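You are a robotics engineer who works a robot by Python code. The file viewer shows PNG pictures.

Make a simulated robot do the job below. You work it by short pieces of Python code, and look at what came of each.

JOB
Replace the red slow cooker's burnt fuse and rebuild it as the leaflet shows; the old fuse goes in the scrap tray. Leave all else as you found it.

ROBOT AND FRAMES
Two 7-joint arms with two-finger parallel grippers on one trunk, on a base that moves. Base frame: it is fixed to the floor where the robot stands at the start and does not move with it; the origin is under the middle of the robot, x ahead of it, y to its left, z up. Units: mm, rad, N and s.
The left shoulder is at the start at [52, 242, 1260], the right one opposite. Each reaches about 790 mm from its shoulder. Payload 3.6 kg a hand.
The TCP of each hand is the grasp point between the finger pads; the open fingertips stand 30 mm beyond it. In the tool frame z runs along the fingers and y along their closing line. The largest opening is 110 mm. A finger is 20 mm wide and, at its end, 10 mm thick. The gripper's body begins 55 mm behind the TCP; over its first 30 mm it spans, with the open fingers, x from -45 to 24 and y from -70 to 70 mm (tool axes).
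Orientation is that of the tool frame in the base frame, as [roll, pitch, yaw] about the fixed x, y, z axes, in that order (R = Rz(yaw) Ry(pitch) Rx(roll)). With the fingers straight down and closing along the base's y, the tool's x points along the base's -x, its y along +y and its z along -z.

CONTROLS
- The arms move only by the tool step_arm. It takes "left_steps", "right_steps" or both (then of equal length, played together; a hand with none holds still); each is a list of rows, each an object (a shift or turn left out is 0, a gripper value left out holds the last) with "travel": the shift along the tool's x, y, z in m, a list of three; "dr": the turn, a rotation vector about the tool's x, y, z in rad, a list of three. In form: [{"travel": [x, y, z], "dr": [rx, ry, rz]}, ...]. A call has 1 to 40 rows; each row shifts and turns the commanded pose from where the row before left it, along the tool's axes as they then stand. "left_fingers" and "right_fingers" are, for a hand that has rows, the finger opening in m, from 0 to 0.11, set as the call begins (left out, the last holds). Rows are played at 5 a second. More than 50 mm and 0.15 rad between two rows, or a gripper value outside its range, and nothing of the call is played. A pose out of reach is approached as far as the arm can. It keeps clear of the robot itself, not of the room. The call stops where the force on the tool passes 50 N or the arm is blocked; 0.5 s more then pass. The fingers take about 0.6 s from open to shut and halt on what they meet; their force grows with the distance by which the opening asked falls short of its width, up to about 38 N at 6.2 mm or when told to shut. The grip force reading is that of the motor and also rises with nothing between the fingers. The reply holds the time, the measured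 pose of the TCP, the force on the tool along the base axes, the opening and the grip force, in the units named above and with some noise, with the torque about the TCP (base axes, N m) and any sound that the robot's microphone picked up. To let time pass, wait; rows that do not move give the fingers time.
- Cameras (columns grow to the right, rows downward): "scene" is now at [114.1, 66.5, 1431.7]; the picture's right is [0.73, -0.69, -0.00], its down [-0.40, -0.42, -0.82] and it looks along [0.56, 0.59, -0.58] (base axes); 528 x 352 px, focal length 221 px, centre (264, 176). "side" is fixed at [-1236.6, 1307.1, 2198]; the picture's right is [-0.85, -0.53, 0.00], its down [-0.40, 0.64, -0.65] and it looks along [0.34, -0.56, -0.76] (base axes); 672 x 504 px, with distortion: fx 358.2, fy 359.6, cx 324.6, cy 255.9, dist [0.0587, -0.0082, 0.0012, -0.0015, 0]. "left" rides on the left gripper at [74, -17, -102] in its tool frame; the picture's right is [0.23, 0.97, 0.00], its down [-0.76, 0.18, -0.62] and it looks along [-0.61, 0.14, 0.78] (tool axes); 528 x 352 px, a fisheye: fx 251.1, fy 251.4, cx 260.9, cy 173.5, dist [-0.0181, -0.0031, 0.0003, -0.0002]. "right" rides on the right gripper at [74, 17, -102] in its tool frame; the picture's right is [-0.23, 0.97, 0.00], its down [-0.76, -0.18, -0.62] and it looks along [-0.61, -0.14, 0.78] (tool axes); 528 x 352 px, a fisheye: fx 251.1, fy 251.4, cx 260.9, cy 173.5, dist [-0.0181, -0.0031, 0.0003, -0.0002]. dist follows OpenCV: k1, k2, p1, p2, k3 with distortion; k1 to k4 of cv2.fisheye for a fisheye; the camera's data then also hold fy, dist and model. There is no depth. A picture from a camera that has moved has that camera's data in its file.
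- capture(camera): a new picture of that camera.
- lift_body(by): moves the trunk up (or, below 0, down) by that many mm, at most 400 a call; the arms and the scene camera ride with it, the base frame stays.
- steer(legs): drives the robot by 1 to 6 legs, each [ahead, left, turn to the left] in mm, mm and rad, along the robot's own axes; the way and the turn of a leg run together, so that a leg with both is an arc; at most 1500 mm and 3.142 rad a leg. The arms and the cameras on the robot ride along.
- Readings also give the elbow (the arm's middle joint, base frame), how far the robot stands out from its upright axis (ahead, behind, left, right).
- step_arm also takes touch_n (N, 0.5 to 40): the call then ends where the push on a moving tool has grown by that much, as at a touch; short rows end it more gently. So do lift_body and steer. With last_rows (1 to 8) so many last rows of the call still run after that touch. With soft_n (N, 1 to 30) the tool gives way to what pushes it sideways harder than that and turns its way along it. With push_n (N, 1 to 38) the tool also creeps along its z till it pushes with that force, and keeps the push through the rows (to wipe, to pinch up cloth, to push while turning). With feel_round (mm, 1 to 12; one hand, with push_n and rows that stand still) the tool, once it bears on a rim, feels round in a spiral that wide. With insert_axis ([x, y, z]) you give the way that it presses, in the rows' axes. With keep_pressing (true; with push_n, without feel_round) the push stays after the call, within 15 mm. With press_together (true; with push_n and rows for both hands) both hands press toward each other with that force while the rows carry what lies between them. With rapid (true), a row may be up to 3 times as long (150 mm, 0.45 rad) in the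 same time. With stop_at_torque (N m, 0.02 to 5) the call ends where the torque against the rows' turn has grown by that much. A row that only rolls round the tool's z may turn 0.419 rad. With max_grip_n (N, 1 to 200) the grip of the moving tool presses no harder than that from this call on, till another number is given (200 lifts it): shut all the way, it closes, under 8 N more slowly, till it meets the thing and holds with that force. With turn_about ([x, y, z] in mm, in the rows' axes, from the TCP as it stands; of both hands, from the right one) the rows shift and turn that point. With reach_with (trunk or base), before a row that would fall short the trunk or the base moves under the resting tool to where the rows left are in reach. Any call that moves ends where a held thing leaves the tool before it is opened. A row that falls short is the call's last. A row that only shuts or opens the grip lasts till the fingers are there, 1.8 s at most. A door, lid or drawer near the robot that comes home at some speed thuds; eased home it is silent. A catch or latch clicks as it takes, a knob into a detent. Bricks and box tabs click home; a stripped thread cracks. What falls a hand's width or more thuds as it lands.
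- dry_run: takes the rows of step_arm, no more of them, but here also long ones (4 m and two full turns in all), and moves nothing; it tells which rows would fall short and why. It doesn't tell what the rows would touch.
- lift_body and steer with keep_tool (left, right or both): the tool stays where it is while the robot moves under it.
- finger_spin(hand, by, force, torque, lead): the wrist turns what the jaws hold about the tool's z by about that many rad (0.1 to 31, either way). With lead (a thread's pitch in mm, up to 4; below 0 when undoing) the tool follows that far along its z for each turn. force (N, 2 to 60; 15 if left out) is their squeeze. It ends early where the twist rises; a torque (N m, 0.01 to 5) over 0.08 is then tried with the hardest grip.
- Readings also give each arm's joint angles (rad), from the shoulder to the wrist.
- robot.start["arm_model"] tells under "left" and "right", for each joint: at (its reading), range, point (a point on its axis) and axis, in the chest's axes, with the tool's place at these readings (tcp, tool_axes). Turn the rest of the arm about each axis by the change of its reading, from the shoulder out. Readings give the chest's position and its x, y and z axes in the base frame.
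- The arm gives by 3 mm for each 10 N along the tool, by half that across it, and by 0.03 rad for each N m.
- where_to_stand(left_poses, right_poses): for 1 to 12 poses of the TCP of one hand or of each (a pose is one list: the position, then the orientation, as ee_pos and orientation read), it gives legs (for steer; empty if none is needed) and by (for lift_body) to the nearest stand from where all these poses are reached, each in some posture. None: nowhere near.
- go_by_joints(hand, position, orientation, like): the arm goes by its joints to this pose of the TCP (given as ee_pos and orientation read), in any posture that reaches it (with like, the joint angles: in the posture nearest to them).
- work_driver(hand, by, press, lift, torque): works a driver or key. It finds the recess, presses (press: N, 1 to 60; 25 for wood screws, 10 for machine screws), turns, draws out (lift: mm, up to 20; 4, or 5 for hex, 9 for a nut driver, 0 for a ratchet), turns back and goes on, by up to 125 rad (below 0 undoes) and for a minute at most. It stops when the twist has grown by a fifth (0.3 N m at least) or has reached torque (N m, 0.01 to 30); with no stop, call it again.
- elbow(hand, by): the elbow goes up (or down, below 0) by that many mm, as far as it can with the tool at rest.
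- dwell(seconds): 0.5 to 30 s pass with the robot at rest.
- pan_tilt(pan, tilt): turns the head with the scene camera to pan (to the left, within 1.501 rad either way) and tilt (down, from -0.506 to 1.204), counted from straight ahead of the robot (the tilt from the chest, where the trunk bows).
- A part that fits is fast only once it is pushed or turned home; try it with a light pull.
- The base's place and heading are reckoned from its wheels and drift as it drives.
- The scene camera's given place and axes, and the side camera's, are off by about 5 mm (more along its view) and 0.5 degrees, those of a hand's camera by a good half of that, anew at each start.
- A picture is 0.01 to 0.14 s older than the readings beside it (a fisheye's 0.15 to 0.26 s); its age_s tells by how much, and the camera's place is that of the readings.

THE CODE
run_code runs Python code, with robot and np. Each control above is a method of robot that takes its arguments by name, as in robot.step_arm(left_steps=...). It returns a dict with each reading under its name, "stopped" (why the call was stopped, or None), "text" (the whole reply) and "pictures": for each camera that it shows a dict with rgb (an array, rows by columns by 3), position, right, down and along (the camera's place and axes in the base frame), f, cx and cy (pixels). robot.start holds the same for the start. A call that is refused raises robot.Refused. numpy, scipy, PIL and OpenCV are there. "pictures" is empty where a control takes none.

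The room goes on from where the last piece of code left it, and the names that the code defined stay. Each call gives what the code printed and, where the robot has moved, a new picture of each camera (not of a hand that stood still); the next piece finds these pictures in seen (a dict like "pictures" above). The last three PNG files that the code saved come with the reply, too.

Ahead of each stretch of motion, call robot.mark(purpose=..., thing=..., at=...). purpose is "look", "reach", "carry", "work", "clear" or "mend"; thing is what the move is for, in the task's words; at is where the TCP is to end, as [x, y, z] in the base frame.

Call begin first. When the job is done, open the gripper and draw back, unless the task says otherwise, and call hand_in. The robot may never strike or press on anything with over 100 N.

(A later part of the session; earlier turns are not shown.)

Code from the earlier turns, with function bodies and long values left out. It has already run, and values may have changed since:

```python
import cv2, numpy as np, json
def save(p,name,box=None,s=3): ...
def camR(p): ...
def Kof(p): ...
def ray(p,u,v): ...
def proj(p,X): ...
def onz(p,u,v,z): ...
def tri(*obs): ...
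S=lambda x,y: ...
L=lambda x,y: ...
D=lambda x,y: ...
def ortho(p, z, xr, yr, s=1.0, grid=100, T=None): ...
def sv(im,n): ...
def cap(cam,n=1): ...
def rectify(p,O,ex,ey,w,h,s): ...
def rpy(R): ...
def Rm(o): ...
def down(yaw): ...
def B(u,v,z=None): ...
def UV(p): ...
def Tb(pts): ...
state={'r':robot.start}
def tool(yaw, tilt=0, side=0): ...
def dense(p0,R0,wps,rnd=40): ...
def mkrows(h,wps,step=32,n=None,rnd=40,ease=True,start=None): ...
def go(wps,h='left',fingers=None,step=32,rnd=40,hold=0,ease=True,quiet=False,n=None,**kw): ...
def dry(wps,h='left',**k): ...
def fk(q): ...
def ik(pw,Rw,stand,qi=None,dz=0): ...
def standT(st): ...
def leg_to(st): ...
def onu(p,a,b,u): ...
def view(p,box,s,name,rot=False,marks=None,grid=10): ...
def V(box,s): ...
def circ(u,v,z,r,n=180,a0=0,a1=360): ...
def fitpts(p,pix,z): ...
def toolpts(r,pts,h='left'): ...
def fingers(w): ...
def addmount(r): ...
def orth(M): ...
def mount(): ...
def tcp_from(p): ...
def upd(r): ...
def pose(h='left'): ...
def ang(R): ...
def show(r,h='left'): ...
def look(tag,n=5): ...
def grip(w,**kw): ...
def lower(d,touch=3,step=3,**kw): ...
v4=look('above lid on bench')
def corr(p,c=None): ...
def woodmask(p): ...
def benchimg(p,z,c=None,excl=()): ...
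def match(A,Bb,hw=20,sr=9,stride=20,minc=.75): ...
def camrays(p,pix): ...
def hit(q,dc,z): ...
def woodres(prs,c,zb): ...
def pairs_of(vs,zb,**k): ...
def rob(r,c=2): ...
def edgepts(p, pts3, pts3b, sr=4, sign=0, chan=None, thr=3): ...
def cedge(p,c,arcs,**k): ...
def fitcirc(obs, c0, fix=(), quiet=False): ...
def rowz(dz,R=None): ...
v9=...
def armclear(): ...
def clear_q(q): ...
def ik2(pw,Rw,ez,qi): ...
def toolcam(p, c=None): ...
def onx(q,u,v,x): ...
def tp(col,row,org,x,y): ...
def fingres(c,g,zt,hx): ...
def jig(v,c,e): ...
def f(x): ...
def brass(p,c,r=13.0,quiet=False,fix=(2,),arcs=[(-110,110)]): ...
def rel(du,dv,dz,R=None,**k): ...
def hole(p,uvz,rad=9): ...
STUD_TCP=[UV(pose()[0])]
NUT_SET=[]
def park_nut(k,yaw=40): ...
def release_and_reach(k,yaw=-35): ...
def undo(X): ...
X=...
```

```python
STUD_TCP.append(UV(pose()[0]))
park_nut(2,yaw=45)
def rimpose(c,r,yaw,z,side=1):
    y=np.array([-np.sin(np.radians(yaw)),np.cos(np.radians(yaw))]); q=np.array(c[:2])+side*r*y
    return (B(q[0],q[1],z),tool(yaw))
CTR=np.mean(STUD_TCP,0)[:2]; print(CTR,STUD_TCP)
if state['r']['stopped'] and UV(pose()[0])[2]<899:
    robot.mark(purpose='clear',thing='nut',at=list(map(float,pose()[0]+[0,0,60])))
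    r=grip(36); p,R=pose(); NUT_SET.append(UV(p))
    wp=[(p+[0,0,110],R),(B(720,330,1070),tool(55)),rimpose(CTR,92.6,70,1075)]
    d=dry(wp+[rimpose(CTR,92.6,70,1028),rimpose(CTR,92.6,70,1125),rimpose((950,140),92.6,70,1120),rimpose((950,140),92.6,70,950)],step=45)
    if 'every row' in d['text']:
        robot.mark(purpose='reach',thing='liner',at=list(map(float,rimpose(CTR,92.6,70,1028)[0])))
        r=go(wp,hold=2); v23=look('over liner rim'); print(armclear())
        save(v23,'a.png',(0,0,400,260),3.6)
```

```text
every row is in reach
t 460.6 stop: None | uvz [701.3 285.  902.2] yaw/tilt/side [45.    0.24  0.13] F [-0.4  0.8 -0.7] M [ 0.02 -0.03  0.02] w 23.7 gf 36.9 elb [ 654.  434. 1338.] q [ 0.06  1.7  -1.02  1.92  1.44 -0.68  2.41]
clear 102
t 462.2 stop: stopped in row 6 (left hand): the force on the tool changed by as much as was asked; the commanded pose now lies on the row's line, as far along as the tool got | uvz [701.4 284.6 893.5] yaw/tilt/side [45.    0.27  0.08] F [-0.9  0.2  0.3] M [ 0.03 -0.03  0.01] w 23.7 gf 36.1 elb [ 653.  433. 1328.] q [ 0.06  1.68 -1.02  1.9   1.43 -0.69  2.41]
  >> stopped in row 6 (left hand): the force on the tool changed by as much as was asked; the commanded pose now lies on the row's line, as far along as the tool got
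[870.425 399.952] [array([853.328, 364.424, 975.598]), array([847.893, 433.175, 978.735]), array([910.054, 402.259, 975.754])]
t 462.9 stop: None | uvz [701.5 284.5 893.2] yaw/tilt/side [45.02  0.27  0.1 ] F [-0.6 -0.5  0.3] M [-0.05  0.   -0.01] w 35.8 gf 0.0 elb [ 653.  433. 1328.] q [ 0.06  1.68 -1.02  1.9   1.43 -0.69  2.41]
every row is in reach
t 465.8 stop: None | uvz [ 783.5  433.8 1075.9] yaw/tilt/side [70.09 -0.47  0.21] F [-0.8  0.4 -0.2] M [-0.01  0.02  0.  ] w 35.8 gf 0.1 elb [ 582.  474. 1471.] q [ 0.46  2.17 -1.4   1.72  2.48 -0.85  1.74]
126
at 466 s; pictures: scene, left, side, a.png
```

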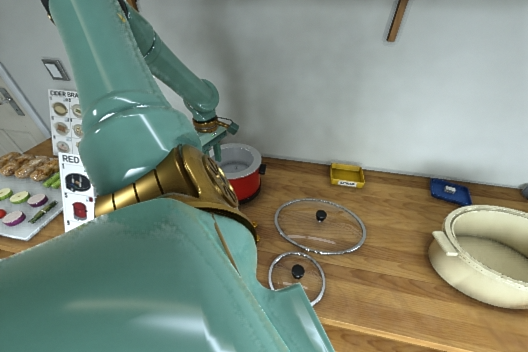

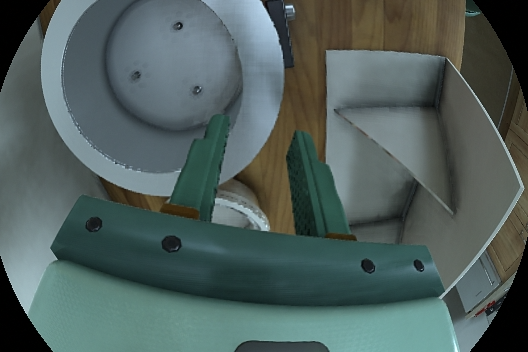

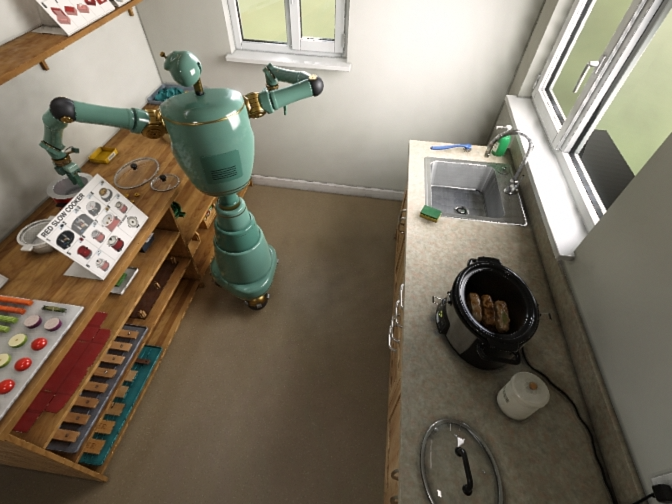

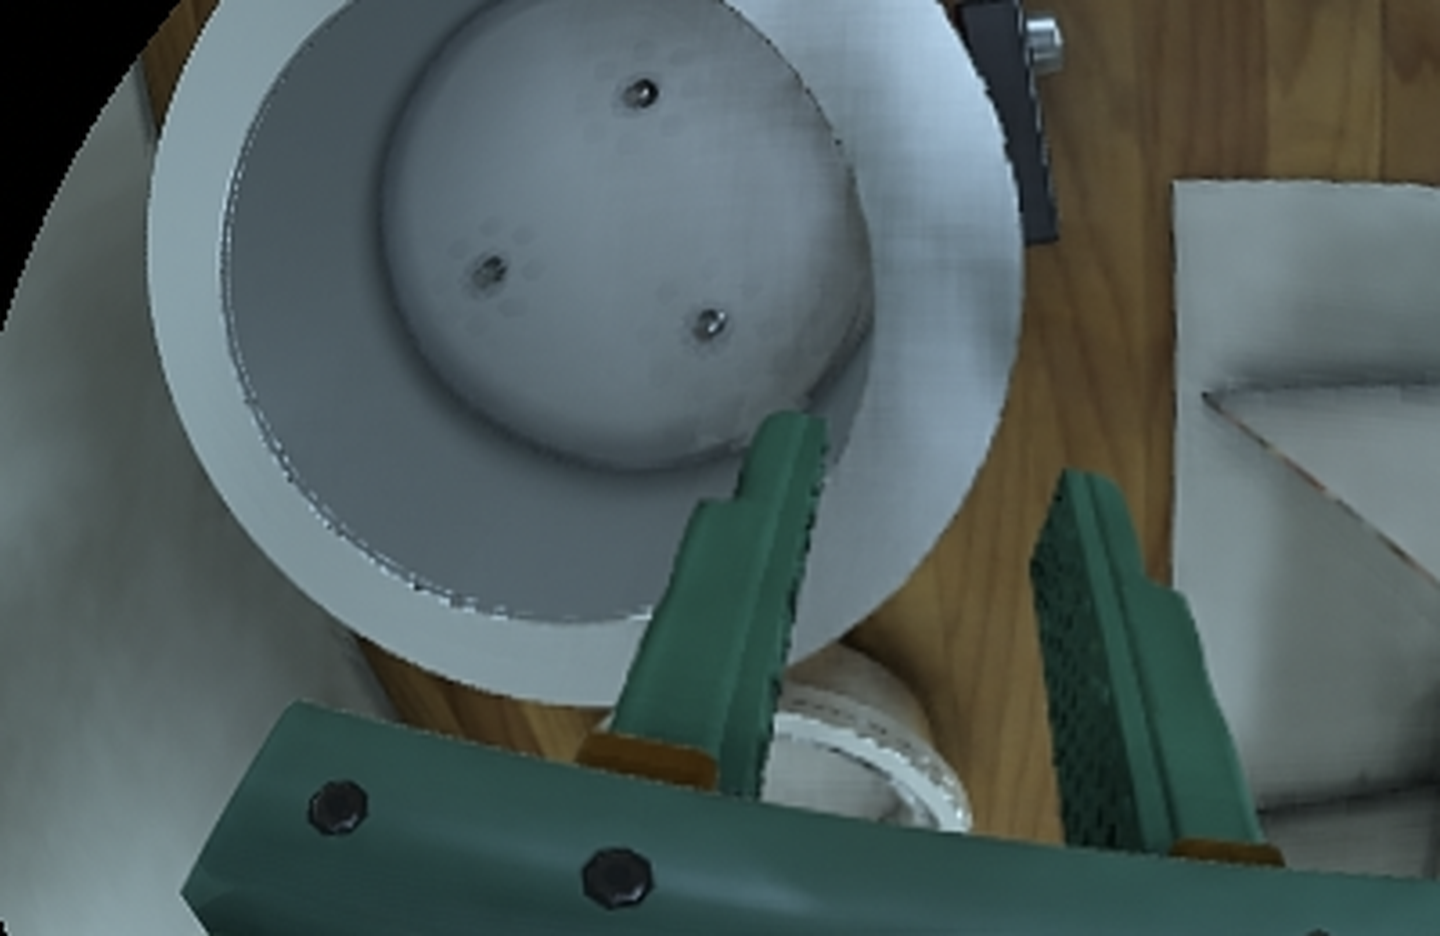

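```python
def flange(v,z=1009,c=None,arcs_o=((-60,120),(170,240)),arcs_i=((-60,100),(170,230)),fix=(2,),quiet=False):
    c=CTR if c is None else c
    co=(c[0],c[1],z,106.5); ci=(c[0],c[1],z,78.7)
    for it in range(2):
        co=fitcirc([(v,cedge(v,co,arcs_o,sign=-1,sr=5-2*it))],co,fix=fix,quiet=quiet or it==0)
        ci=fitcirc([(v,cedge(v,ci,arcs_i,sign=1,sr=5-2*it))],ci,fix=fix,quiet=quiet or it==0)
    return co,ci
co,ci=flange(v23)
view(corr(v23),(20,0,320,220),5,'a.png',marks=[(circ(*co),(255,0,0)),(circ(*ci),(0,255,0))])
mk=[(circ(*CTR,z,r),c) for z,r,c in [(1000,100,(0,255,0)),(950,100,(0,255,0)),(895,100,(0,255,0)),(1009,106.5,(255,255,0)),(895,105,(0,255,255)),(868,105,(0,255,255))]]
view(corr(v9),(80,80,260,230),7,'b.png',marks=mk)
```

```text
[ 869.9   400.69 1009.    106.39] n 76 mad 0.16
[ 869.6   400.49 1009.     78.52] n 81 mad 0.16
at 466 s; pictures: a.png, b.png
```

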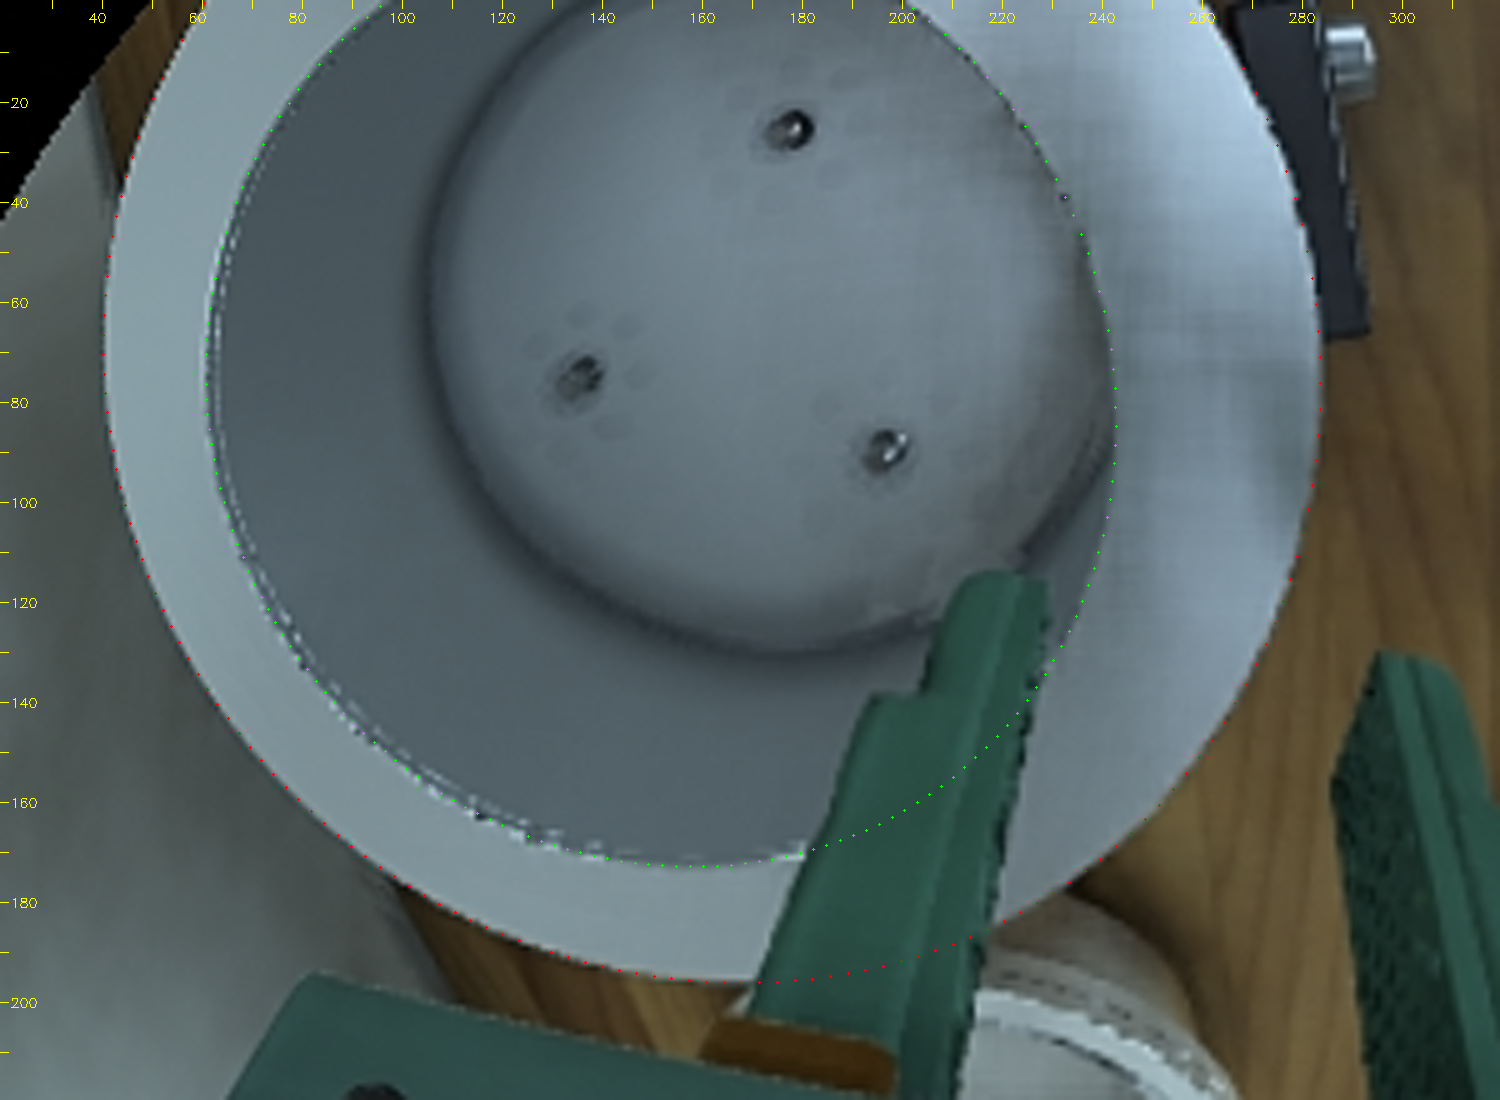

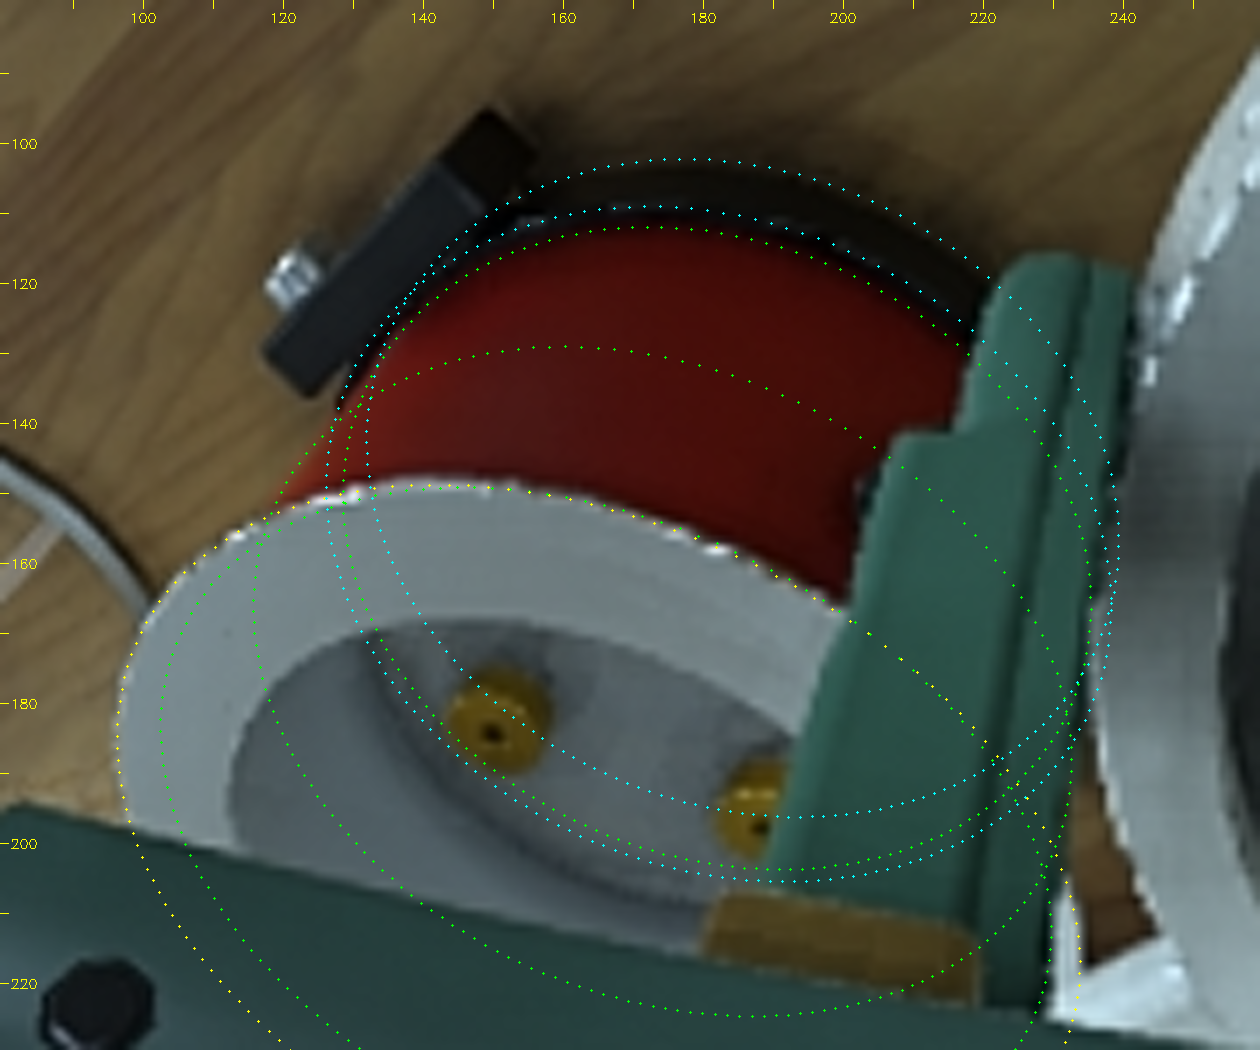

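```python
r=go([rimpose((869.7,400.6),92,70,1025)],fingers=43,step=20,hold=1)
r=grip(0); LINER_GRASP=pose(); v24=look('liner gripped')
robot.mark(purpose='carry',thing='liner',at=list(map(float,rimpose((950,140),92,70,955)[0])))
r=rel(0,0,18,n=5,hold=3); v25=look('liner lifted 18')
sv(np.vstack([cv2.resize(v['rgb'][0:240,0:340],None,fx=3.2,fy=3.2,interpolation=cv2.INTER_CUBIC) for v in (v24,v25)]),'a.png')
```

```text
t 467.1 stop: None | uvz [ 783.7  431.9 1024.6] yaw/tilt/side [69.96  0.37 -0.35] F [0.2 0.1 0.8] M [-0.    0.04 -0.02] w 42.8 gf 0.0 elb [ 604.  469. 1439.] q [ 0.43  2.06 -1.45  1.68  2.38 -0.71  1.75]
t 467.7 stop: None | uvz [ 783.5  431.3 1026.2] yaw/tilt/side [69.85  0.48 -0.42] F [ 0.1 -1.8 -0.6] M [-0.03  0.01 -0.14] w 26.9 gf 38.3 elb [ 604.  469. 1439.] q [ 0.43  2.06 -1.45  1.68  2.38 -0.71  1.75]
t 469.6 stop: None | uvz [ 784.1  433.3 1042.5] yaw/tilt/side [69.97  0.3  -0.2 ] F [ 0.6  0.2 -4.4] M [ 0.1   0.36 -0.01] w 26.8 gf 37.5 elb [ 596.  472. 1455.] q [ 0.43  2.1  -1.43  1.71  2.4  -0.75  1.75]
at 470 s; pictures: scene, left, side, a.png
```

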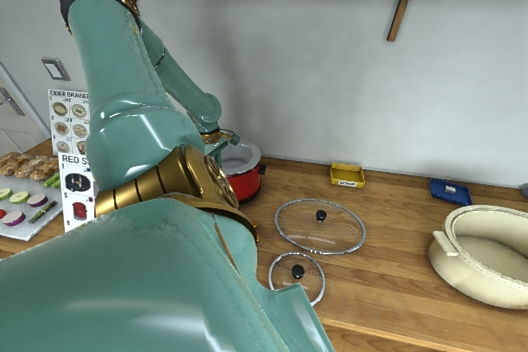

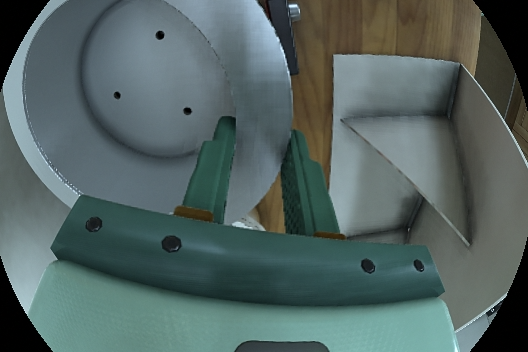

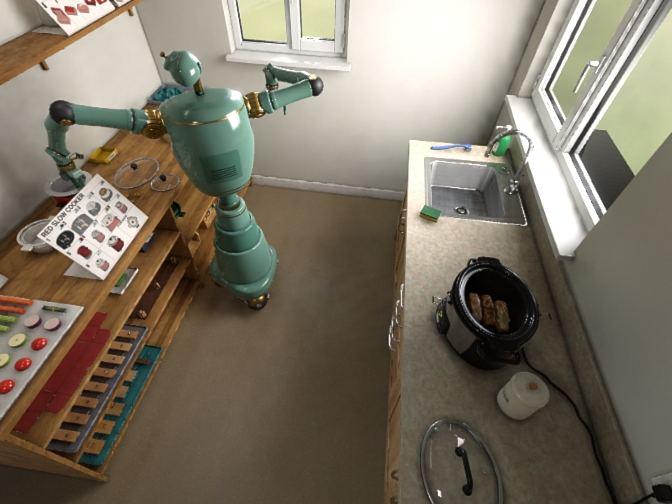

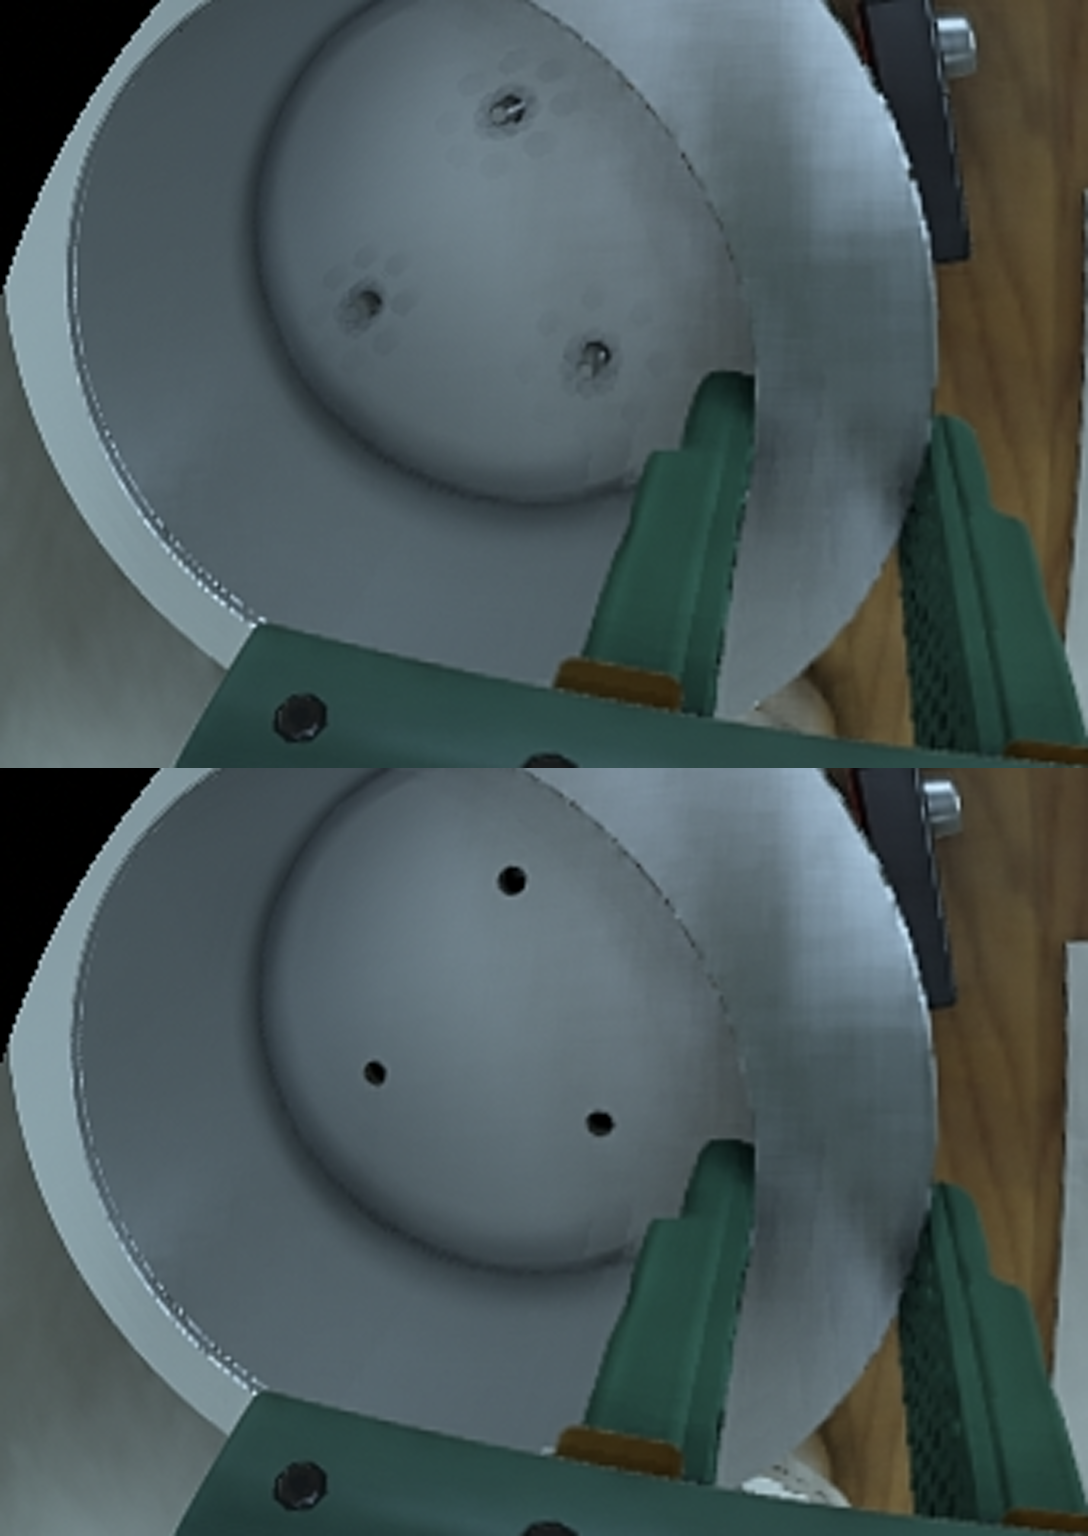

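```python
p,R=pose()
r=go([(p+[0,0,90],R),rimpose((950,140),92,70,1125),rimpose((950,140),92,70,968)],step=25,rnd=22,hold=1)
v26=look('liner over bench')
if r['stopped'] is None:
    r=lower(22,touch=4,step=2)
```

```text
t 474.7 stop: None | uvz [862.9 171.2 970.4] yaw/tilt/side [70.   -0.11 -0.34] F [ 0.4 -0.5 -3.7] M [0.13 0.35 0.01] w 26.8 gf 37.8 elb [ 693.  297. 1360.] q [-1.12  2.07  0.2   1.26  2.48 -0.85  2.19]
t 476.5 stop: stopped in row 7 (left hand): the force on the tool changed by as much as was asked; the commanded pose now lies on the row's line, as far along as the tool got | uvz [860.1 171.3 959.4] yaw/tilt/side [69.98  0.09 -0.29] F [-1.   0.3 -3.1] M [0.12 0.37 0.03] w 26.8 gf 38.1 elb [ 691.  278. 1363.] q [-1.15  2.13  0.12  1.24  2.61 -0.78  2.09]
  >> stopped in row 7 (left hand): the force on the tool changed by as much as was asked; the commanded pose now lies on the row's line, as far along as the tool got
at 477 s; pictures: scene, left, side
```

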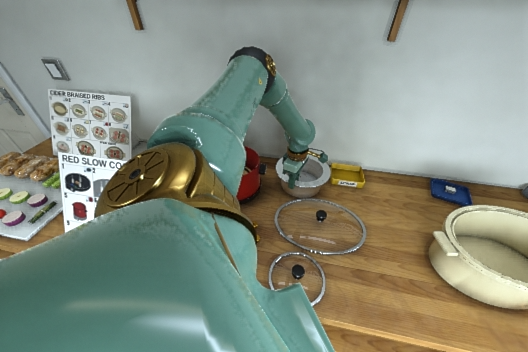

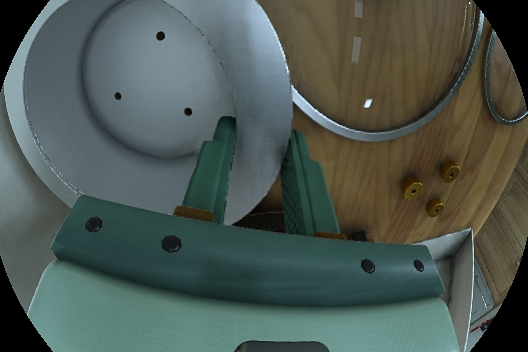

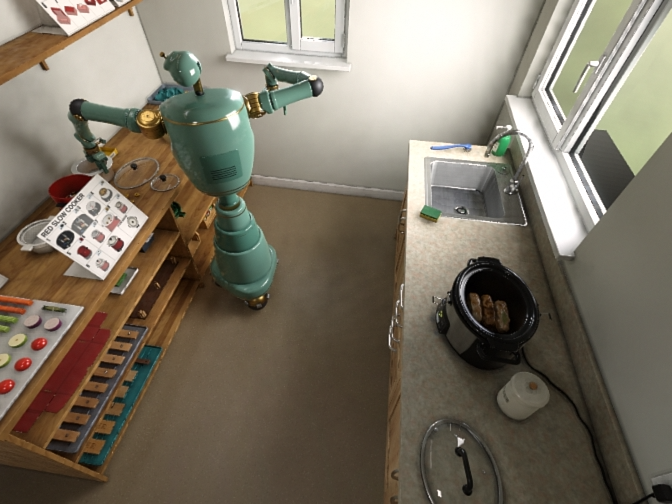

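```python
r=upd(robot.step_arm(left_steps=[rowz(-2)]*2+[rowz(0)]*2)); show(r)
if r['left_contact_force'][2]<-2: r=upd(robot.step_arm(left_steps=[rowz(-2)]+[rowz(0)]*2)); show(r)
robot.mark(purpose='clear',thing='liner',at=list(map(float,pose()[0]+[0,0,100])))
r=grip(44); LINER_SET=pose(); v27=look('liner released')
p,R=pose()
wp=[(p+[0,0,120],R),rimpose(CTR,98.5,50,1075)]
for yaw2,c2 in [(50,(565,-135)),(5,(565,-135)),(-40,(565,-135)),(5,(580,-150))]:
    print(yaw2,c2); dry(wp+[rimpose(CTR,98.5,50,1010),rimpose(CTR,98.5,50,1100),(B(740,230,1110),tool((50+yaw2)/2)),rimpose(c2,98.5,yaw2,1080),rimpose(c2,98.5,yaw2,975)],step=48)
```

```text
t 477.5 stop: None | uvz [863.6 172.6 957.5] yaw/tilt/side [69.62 -0.16 -0.65] F [ 0.1 -0.1 -0.2] M [-0.08 -0.19 -0.05] w 26.9 gf 37.5 elb [ 689.  251. 1370.] q [-1.16  2.22 -0.    1.23  2.83 -0.71  1.93]
t 478.2 stop: None | uvz [862.1 171.5 956.8] yaw/tilt/side [69.75  0.04  0.08] F [ 0.3 -0.  -0.1] M [ 0.01 -0.02 -0.03] w 43.7 gf 0.0 elb [ 691.  254. 1367.] q [-1.18  2.22  0.01  1.22  2.84 -0.73  1.93]
50 (565, -135)
left hand would fall short: row 24, 25, 26, 27, 28, 29 (row 24: joint 2, 7 at its end (1 is at the shoulder); short by 13.0 mm and 0.0 rad; another posture of the arm reaches the last pose; with reach_with the robot looks for a place from which the rows are in reach)
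5 (565, -135)
left hand would fall short: row 27, 28 (row 27: joint 1, 2 at its end (1 is at the shoulder); short by 11.0 mm and 0.0 rad; another posture of the arm reaches the last pose; with reach_with the robot looks for a place from which the rows are in reach)
-40 (565, -135)
left hand would fall short: row 27, 28 (row 27: joint 1, 2 at its end (1 is at the shoulder); short by 11.0 mm and 0.0 rad; another posture of the arm reaches the last pose; with reach_with the robot looks for a place from which the rows are in reach)
5 (580, -150)
left hand would fall short: row 28, 29 (row 28: joint 1, 2 at its end (1 is at the shoulder); short by 20.0 mm and 0.0 rad; another posture of the arm reaches the last pose; with reach_with the robot looks for a place from which the rows are in reach)
at 478 s; pictures: scene, left, side
```

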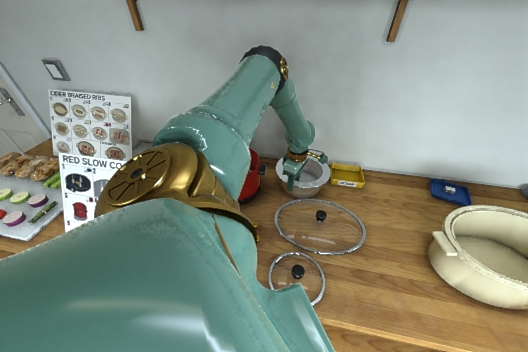

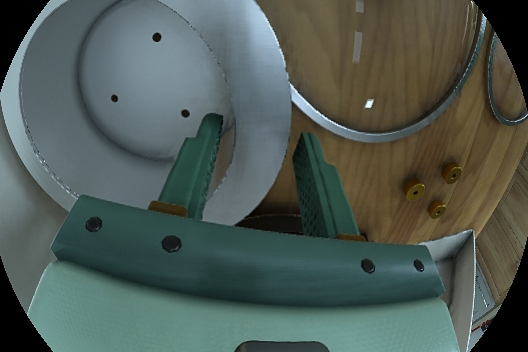

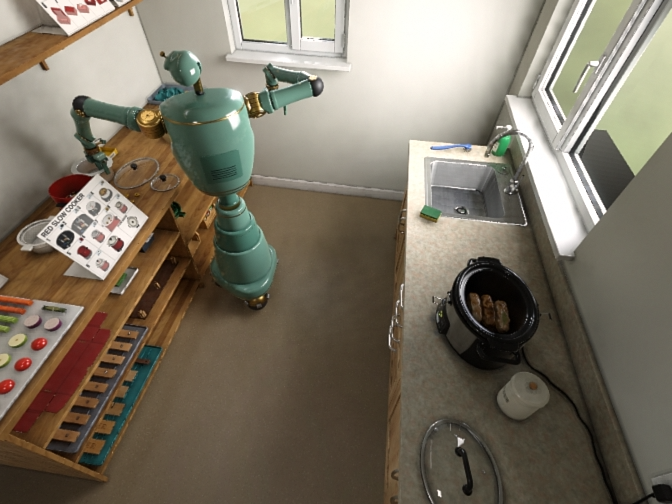

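```python
robot.mark(purpose='reach',thing='shell',at=list(map(float,rimpose(CTR,98.5,50,1005)[0])))
p,R=pose()
r=go([(p+[0,0,125],R),rimpose(CTR,98.5,50,1070)],fingers=36,hold=2)
v28=look('over shell rim'); print(armclear())
save(v28,'a.png',(0,0,400,260),3.6)
```

```text
t 481.9 stop: None | uvz [ 794.9  462.3 1068.9] yaw/tilt/side [50.02  0.18 -0.14] F [ 0.1 -0.1  0.1] M [-0.04 -0.01  0.03] w 35.5 gf 0.0 elb [ 586.  479. 1458.] q [ 0.5   2.14 -1.48  1.62  2.53 -0.85  1.28]
136
at 482 s; pictures: scene, left, side, a.png
```

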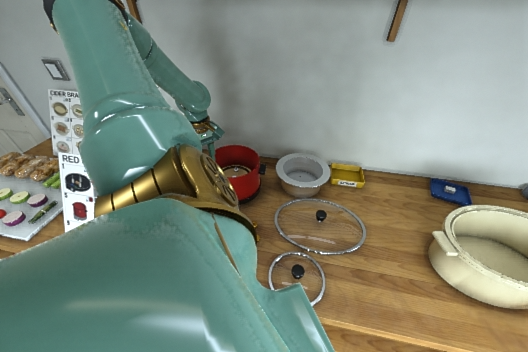

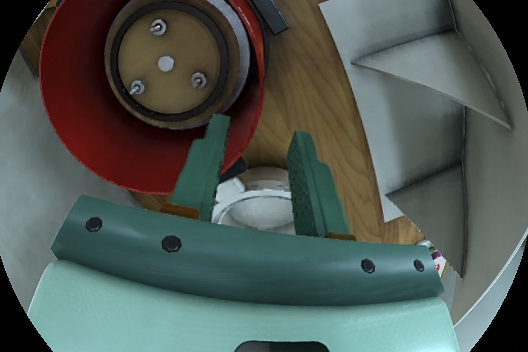

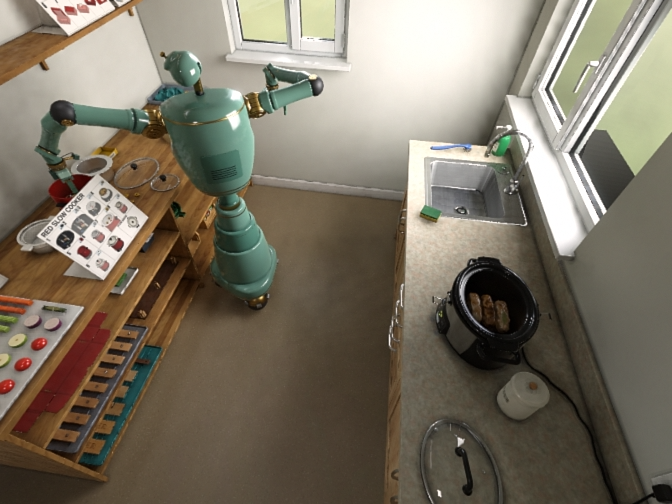

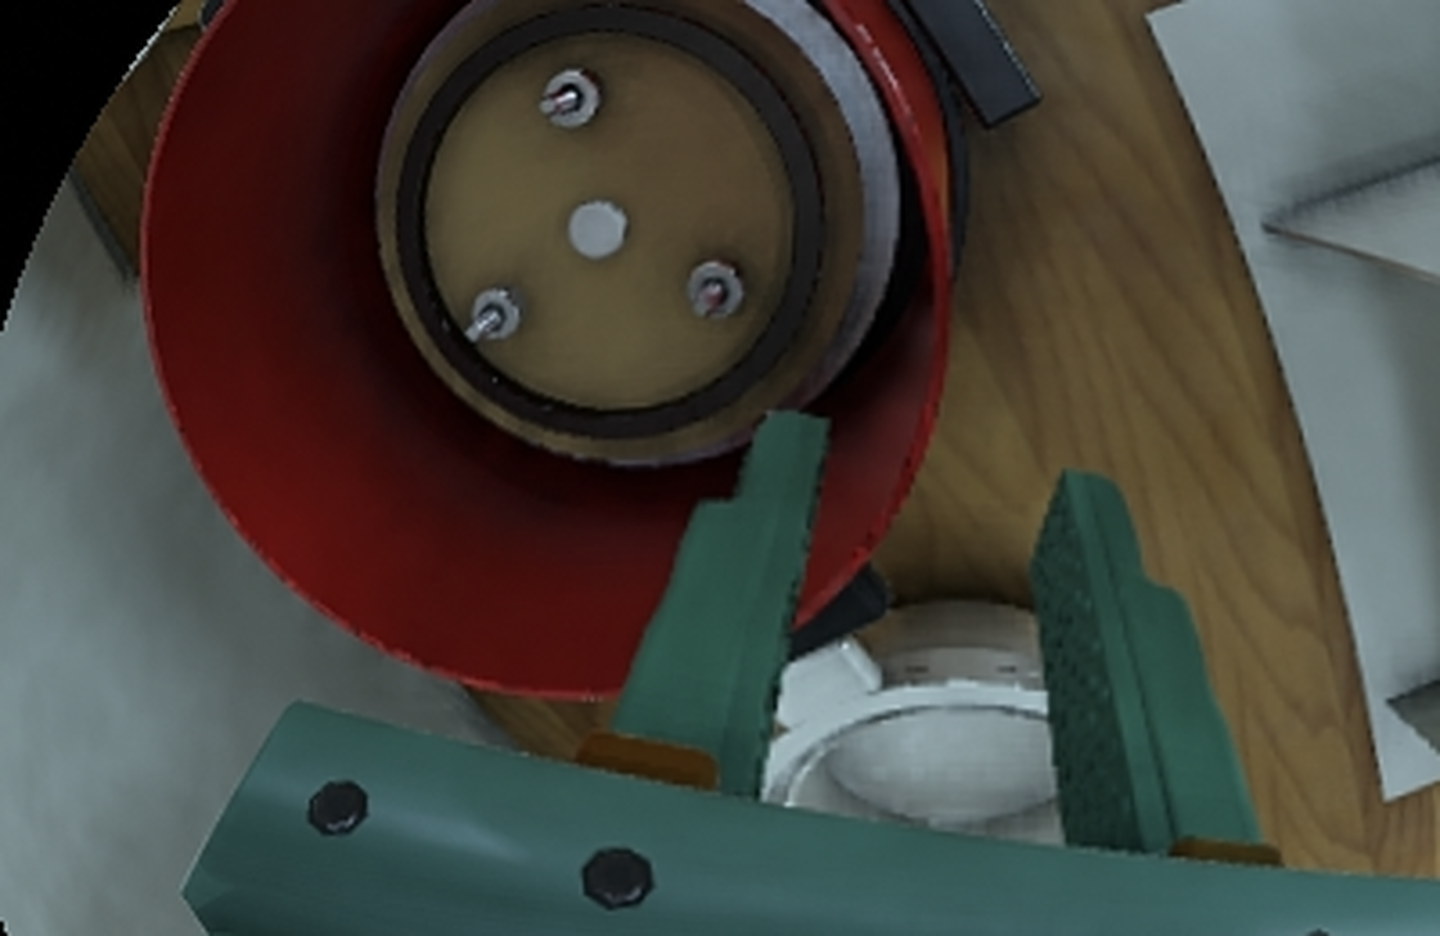

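```python
for z in (1004,1007,1010):
    sc=(*CTR,z,99.5)
    for it in range(2): sc=fitcirc([(v28,cedge(v28,sc,[(-40,60),(105,150),(160,185)],sign=-1,sr=5-2*it,chan=(1,-.5,-.5)))],sc,fix=(2,),quiet=it==0)
sc=(*sc[:2],1007,99.5)
sv(ortho(corr(v28),930,(760,980),(290,510),5.5,grid=20,T=Tb),'a.png')
```

```text
[ 874.22  400.01 1004.    101.33] n 60 mad 0.12
[ 872.11  399.94 1007.     99.46] n 60 mad 0.13
[ 870.    399.89 1010.     97.59] n 60 mad 0.12
at 482 s; pictures: a.png
```

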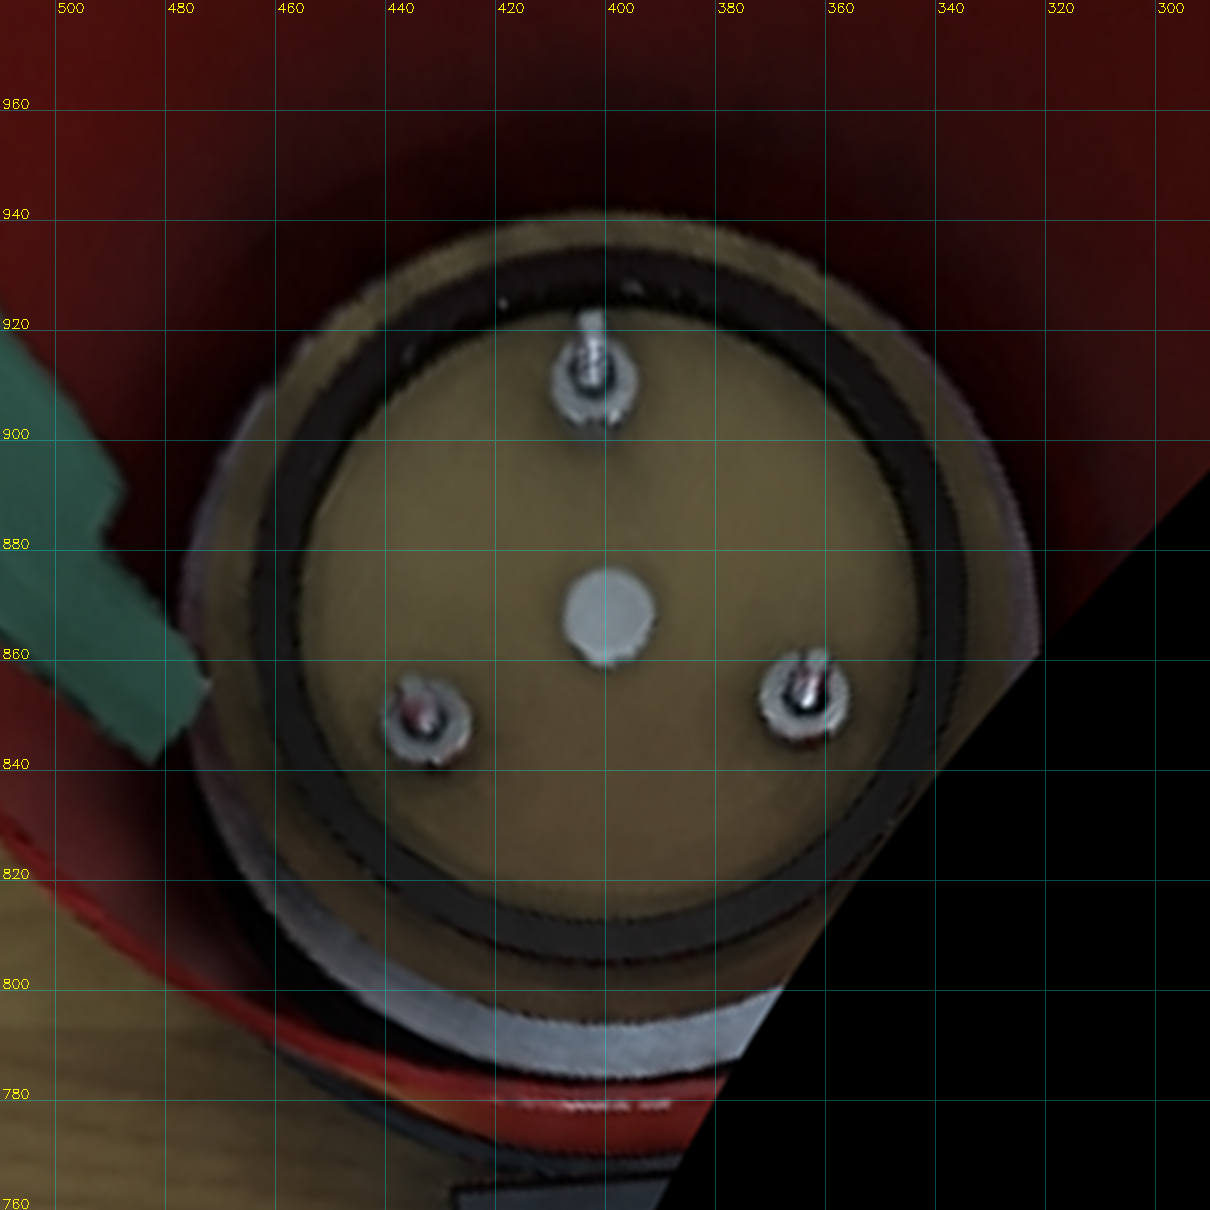

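```python
r=go([rimpose((871,400),97.2,50,1003)],fingers=22,step=22,hold=1)
v29=look('astride shell')
r=grip(0); SHELL_GRASP=pose(); v30=look('shell gripped')
robot.mark(purpose='carry',thing='shell',at=list(map(float,rimpose((568,-95),97.2,5,975)[0])))
r=rel(0,0,18,n=5,hold=3); v31=look('shell lifted 18')
sv(np.vstack([cv2.resize(v['rgb'][0:240,0:400],None,fx=3.2,fy=3.2,interpolation=cv2.INTER_CUBIC) for v in (v30,v31)]),'a.png')
```

```text
t 483.3 stop: None | uvz [ 795.5  462.5 1001.9] yaw/tilt/side [50.14 -0.08 -0.07] F [ 0.4 -0.3  0.5] M [-0.01 -0.02 -0.03] w 22.0 gf 0.2 elb [ 609.  474. 1417.] q [ 0.5   1.98 -1.57  1.54  2.48 -0.73  1.24]
t 483.9 stop: None | uvz [ 795.3  462.4 1002.9] yaw/tilt/side [50.37 -0.11 -0.06] F [-0.4  0.6  1. ] M [-0.12  0.1   0.15] w 3.3 gf 38.1 elb [ 609.  476. 1415.] q [ 0.5   1.98 -1.57  1.53  2.48 -0.73  1.24]
t 485.6 stop: None | uvz [ 796.1  464.3 1019. ] yaw/tilt/side [50.06 -0.34  0.29] F [-0.2 -0.2 -4.2] M [0.26 0.34 0.01] w 3.4 gf 38.4 elb [ 608.  478. 1427.] q [ 0.5   2.02 -1.54  1.55  2.5  -0.78  1.25]
at 486 s; pictures: scene, left, side, a.png
```

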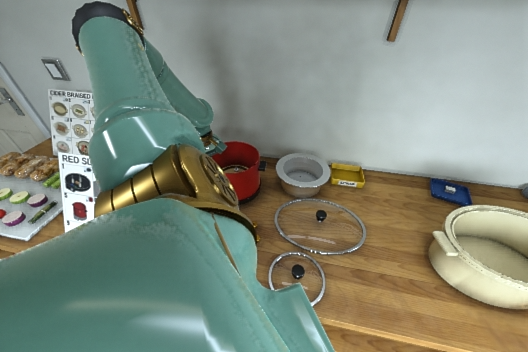

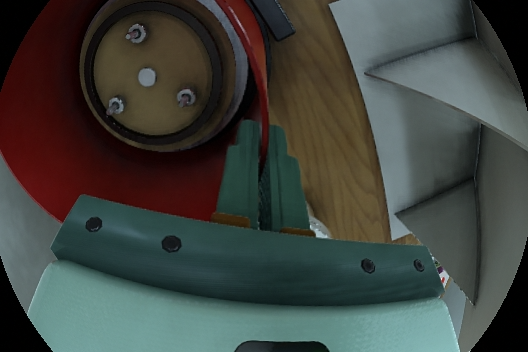

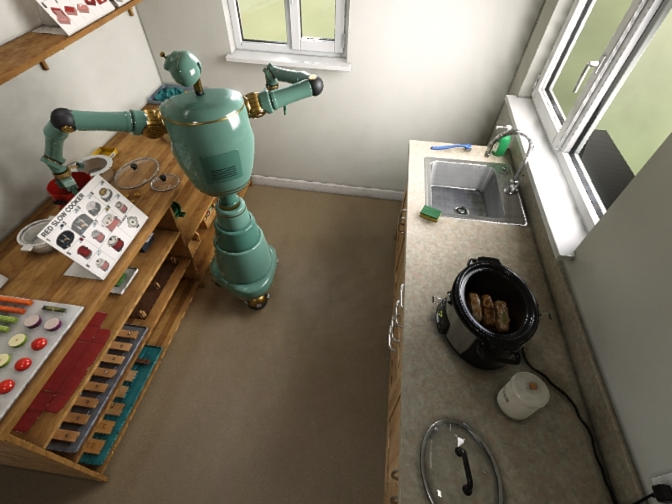

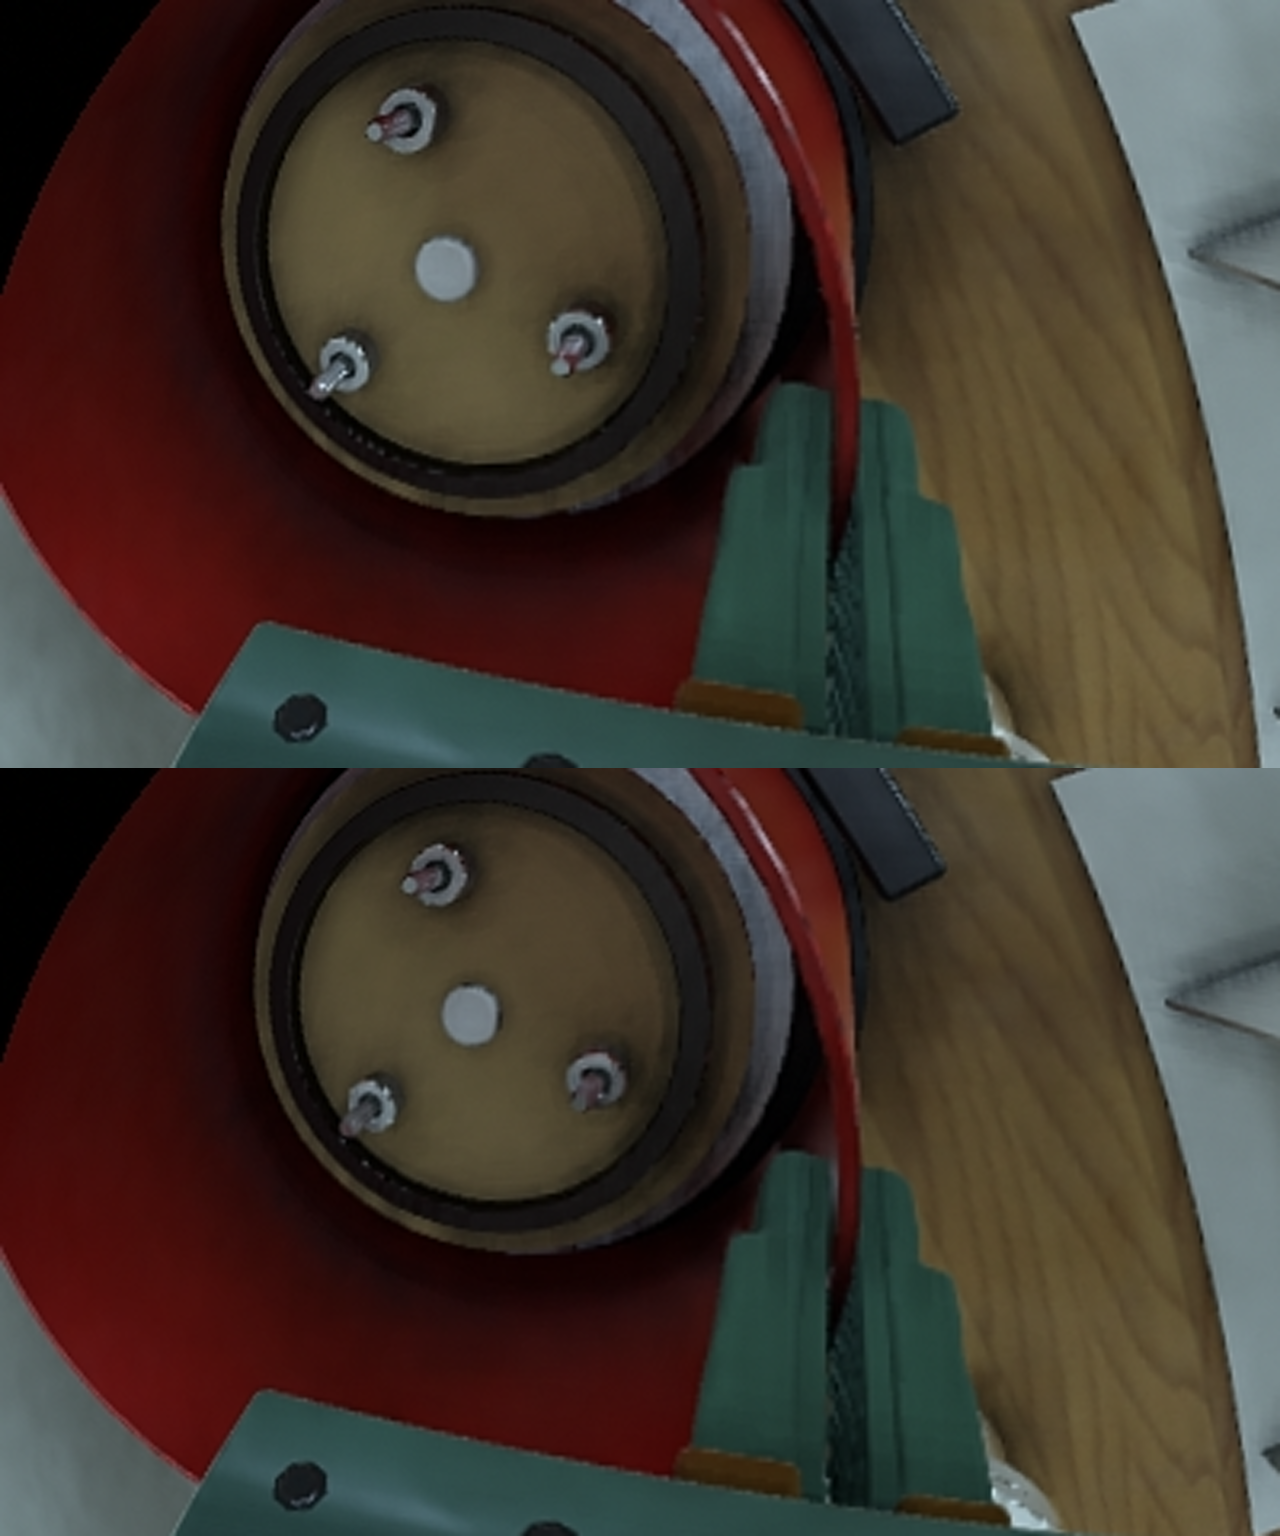

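```python
p,R=pose()
for c2 in [(568,-95),(566,-88)]:
    wp=[(p+[0,0,85],R),(B(745,230,1100),tool(30)),rimpose(c2,97.2,5,1060),rimpose(c2,97.2,5,968)]
    dry(wp,step=30); print(len(mkrows('left',wp,step=30)))
sv(ortho(corr(v4),866,(430,900),(-300,300),2.2,grid=50,T=Tb),'a.png')
Sc2=cap('scene',4); sv(ortho(Sc2,866,(430,1100),(-450,300),1.8,grid=50,T=Tb),'b.png')
```

```text
every row is in reach
26
every row is in reach
26
at 486 s; pictures: scene, side, a.png, b.png
```

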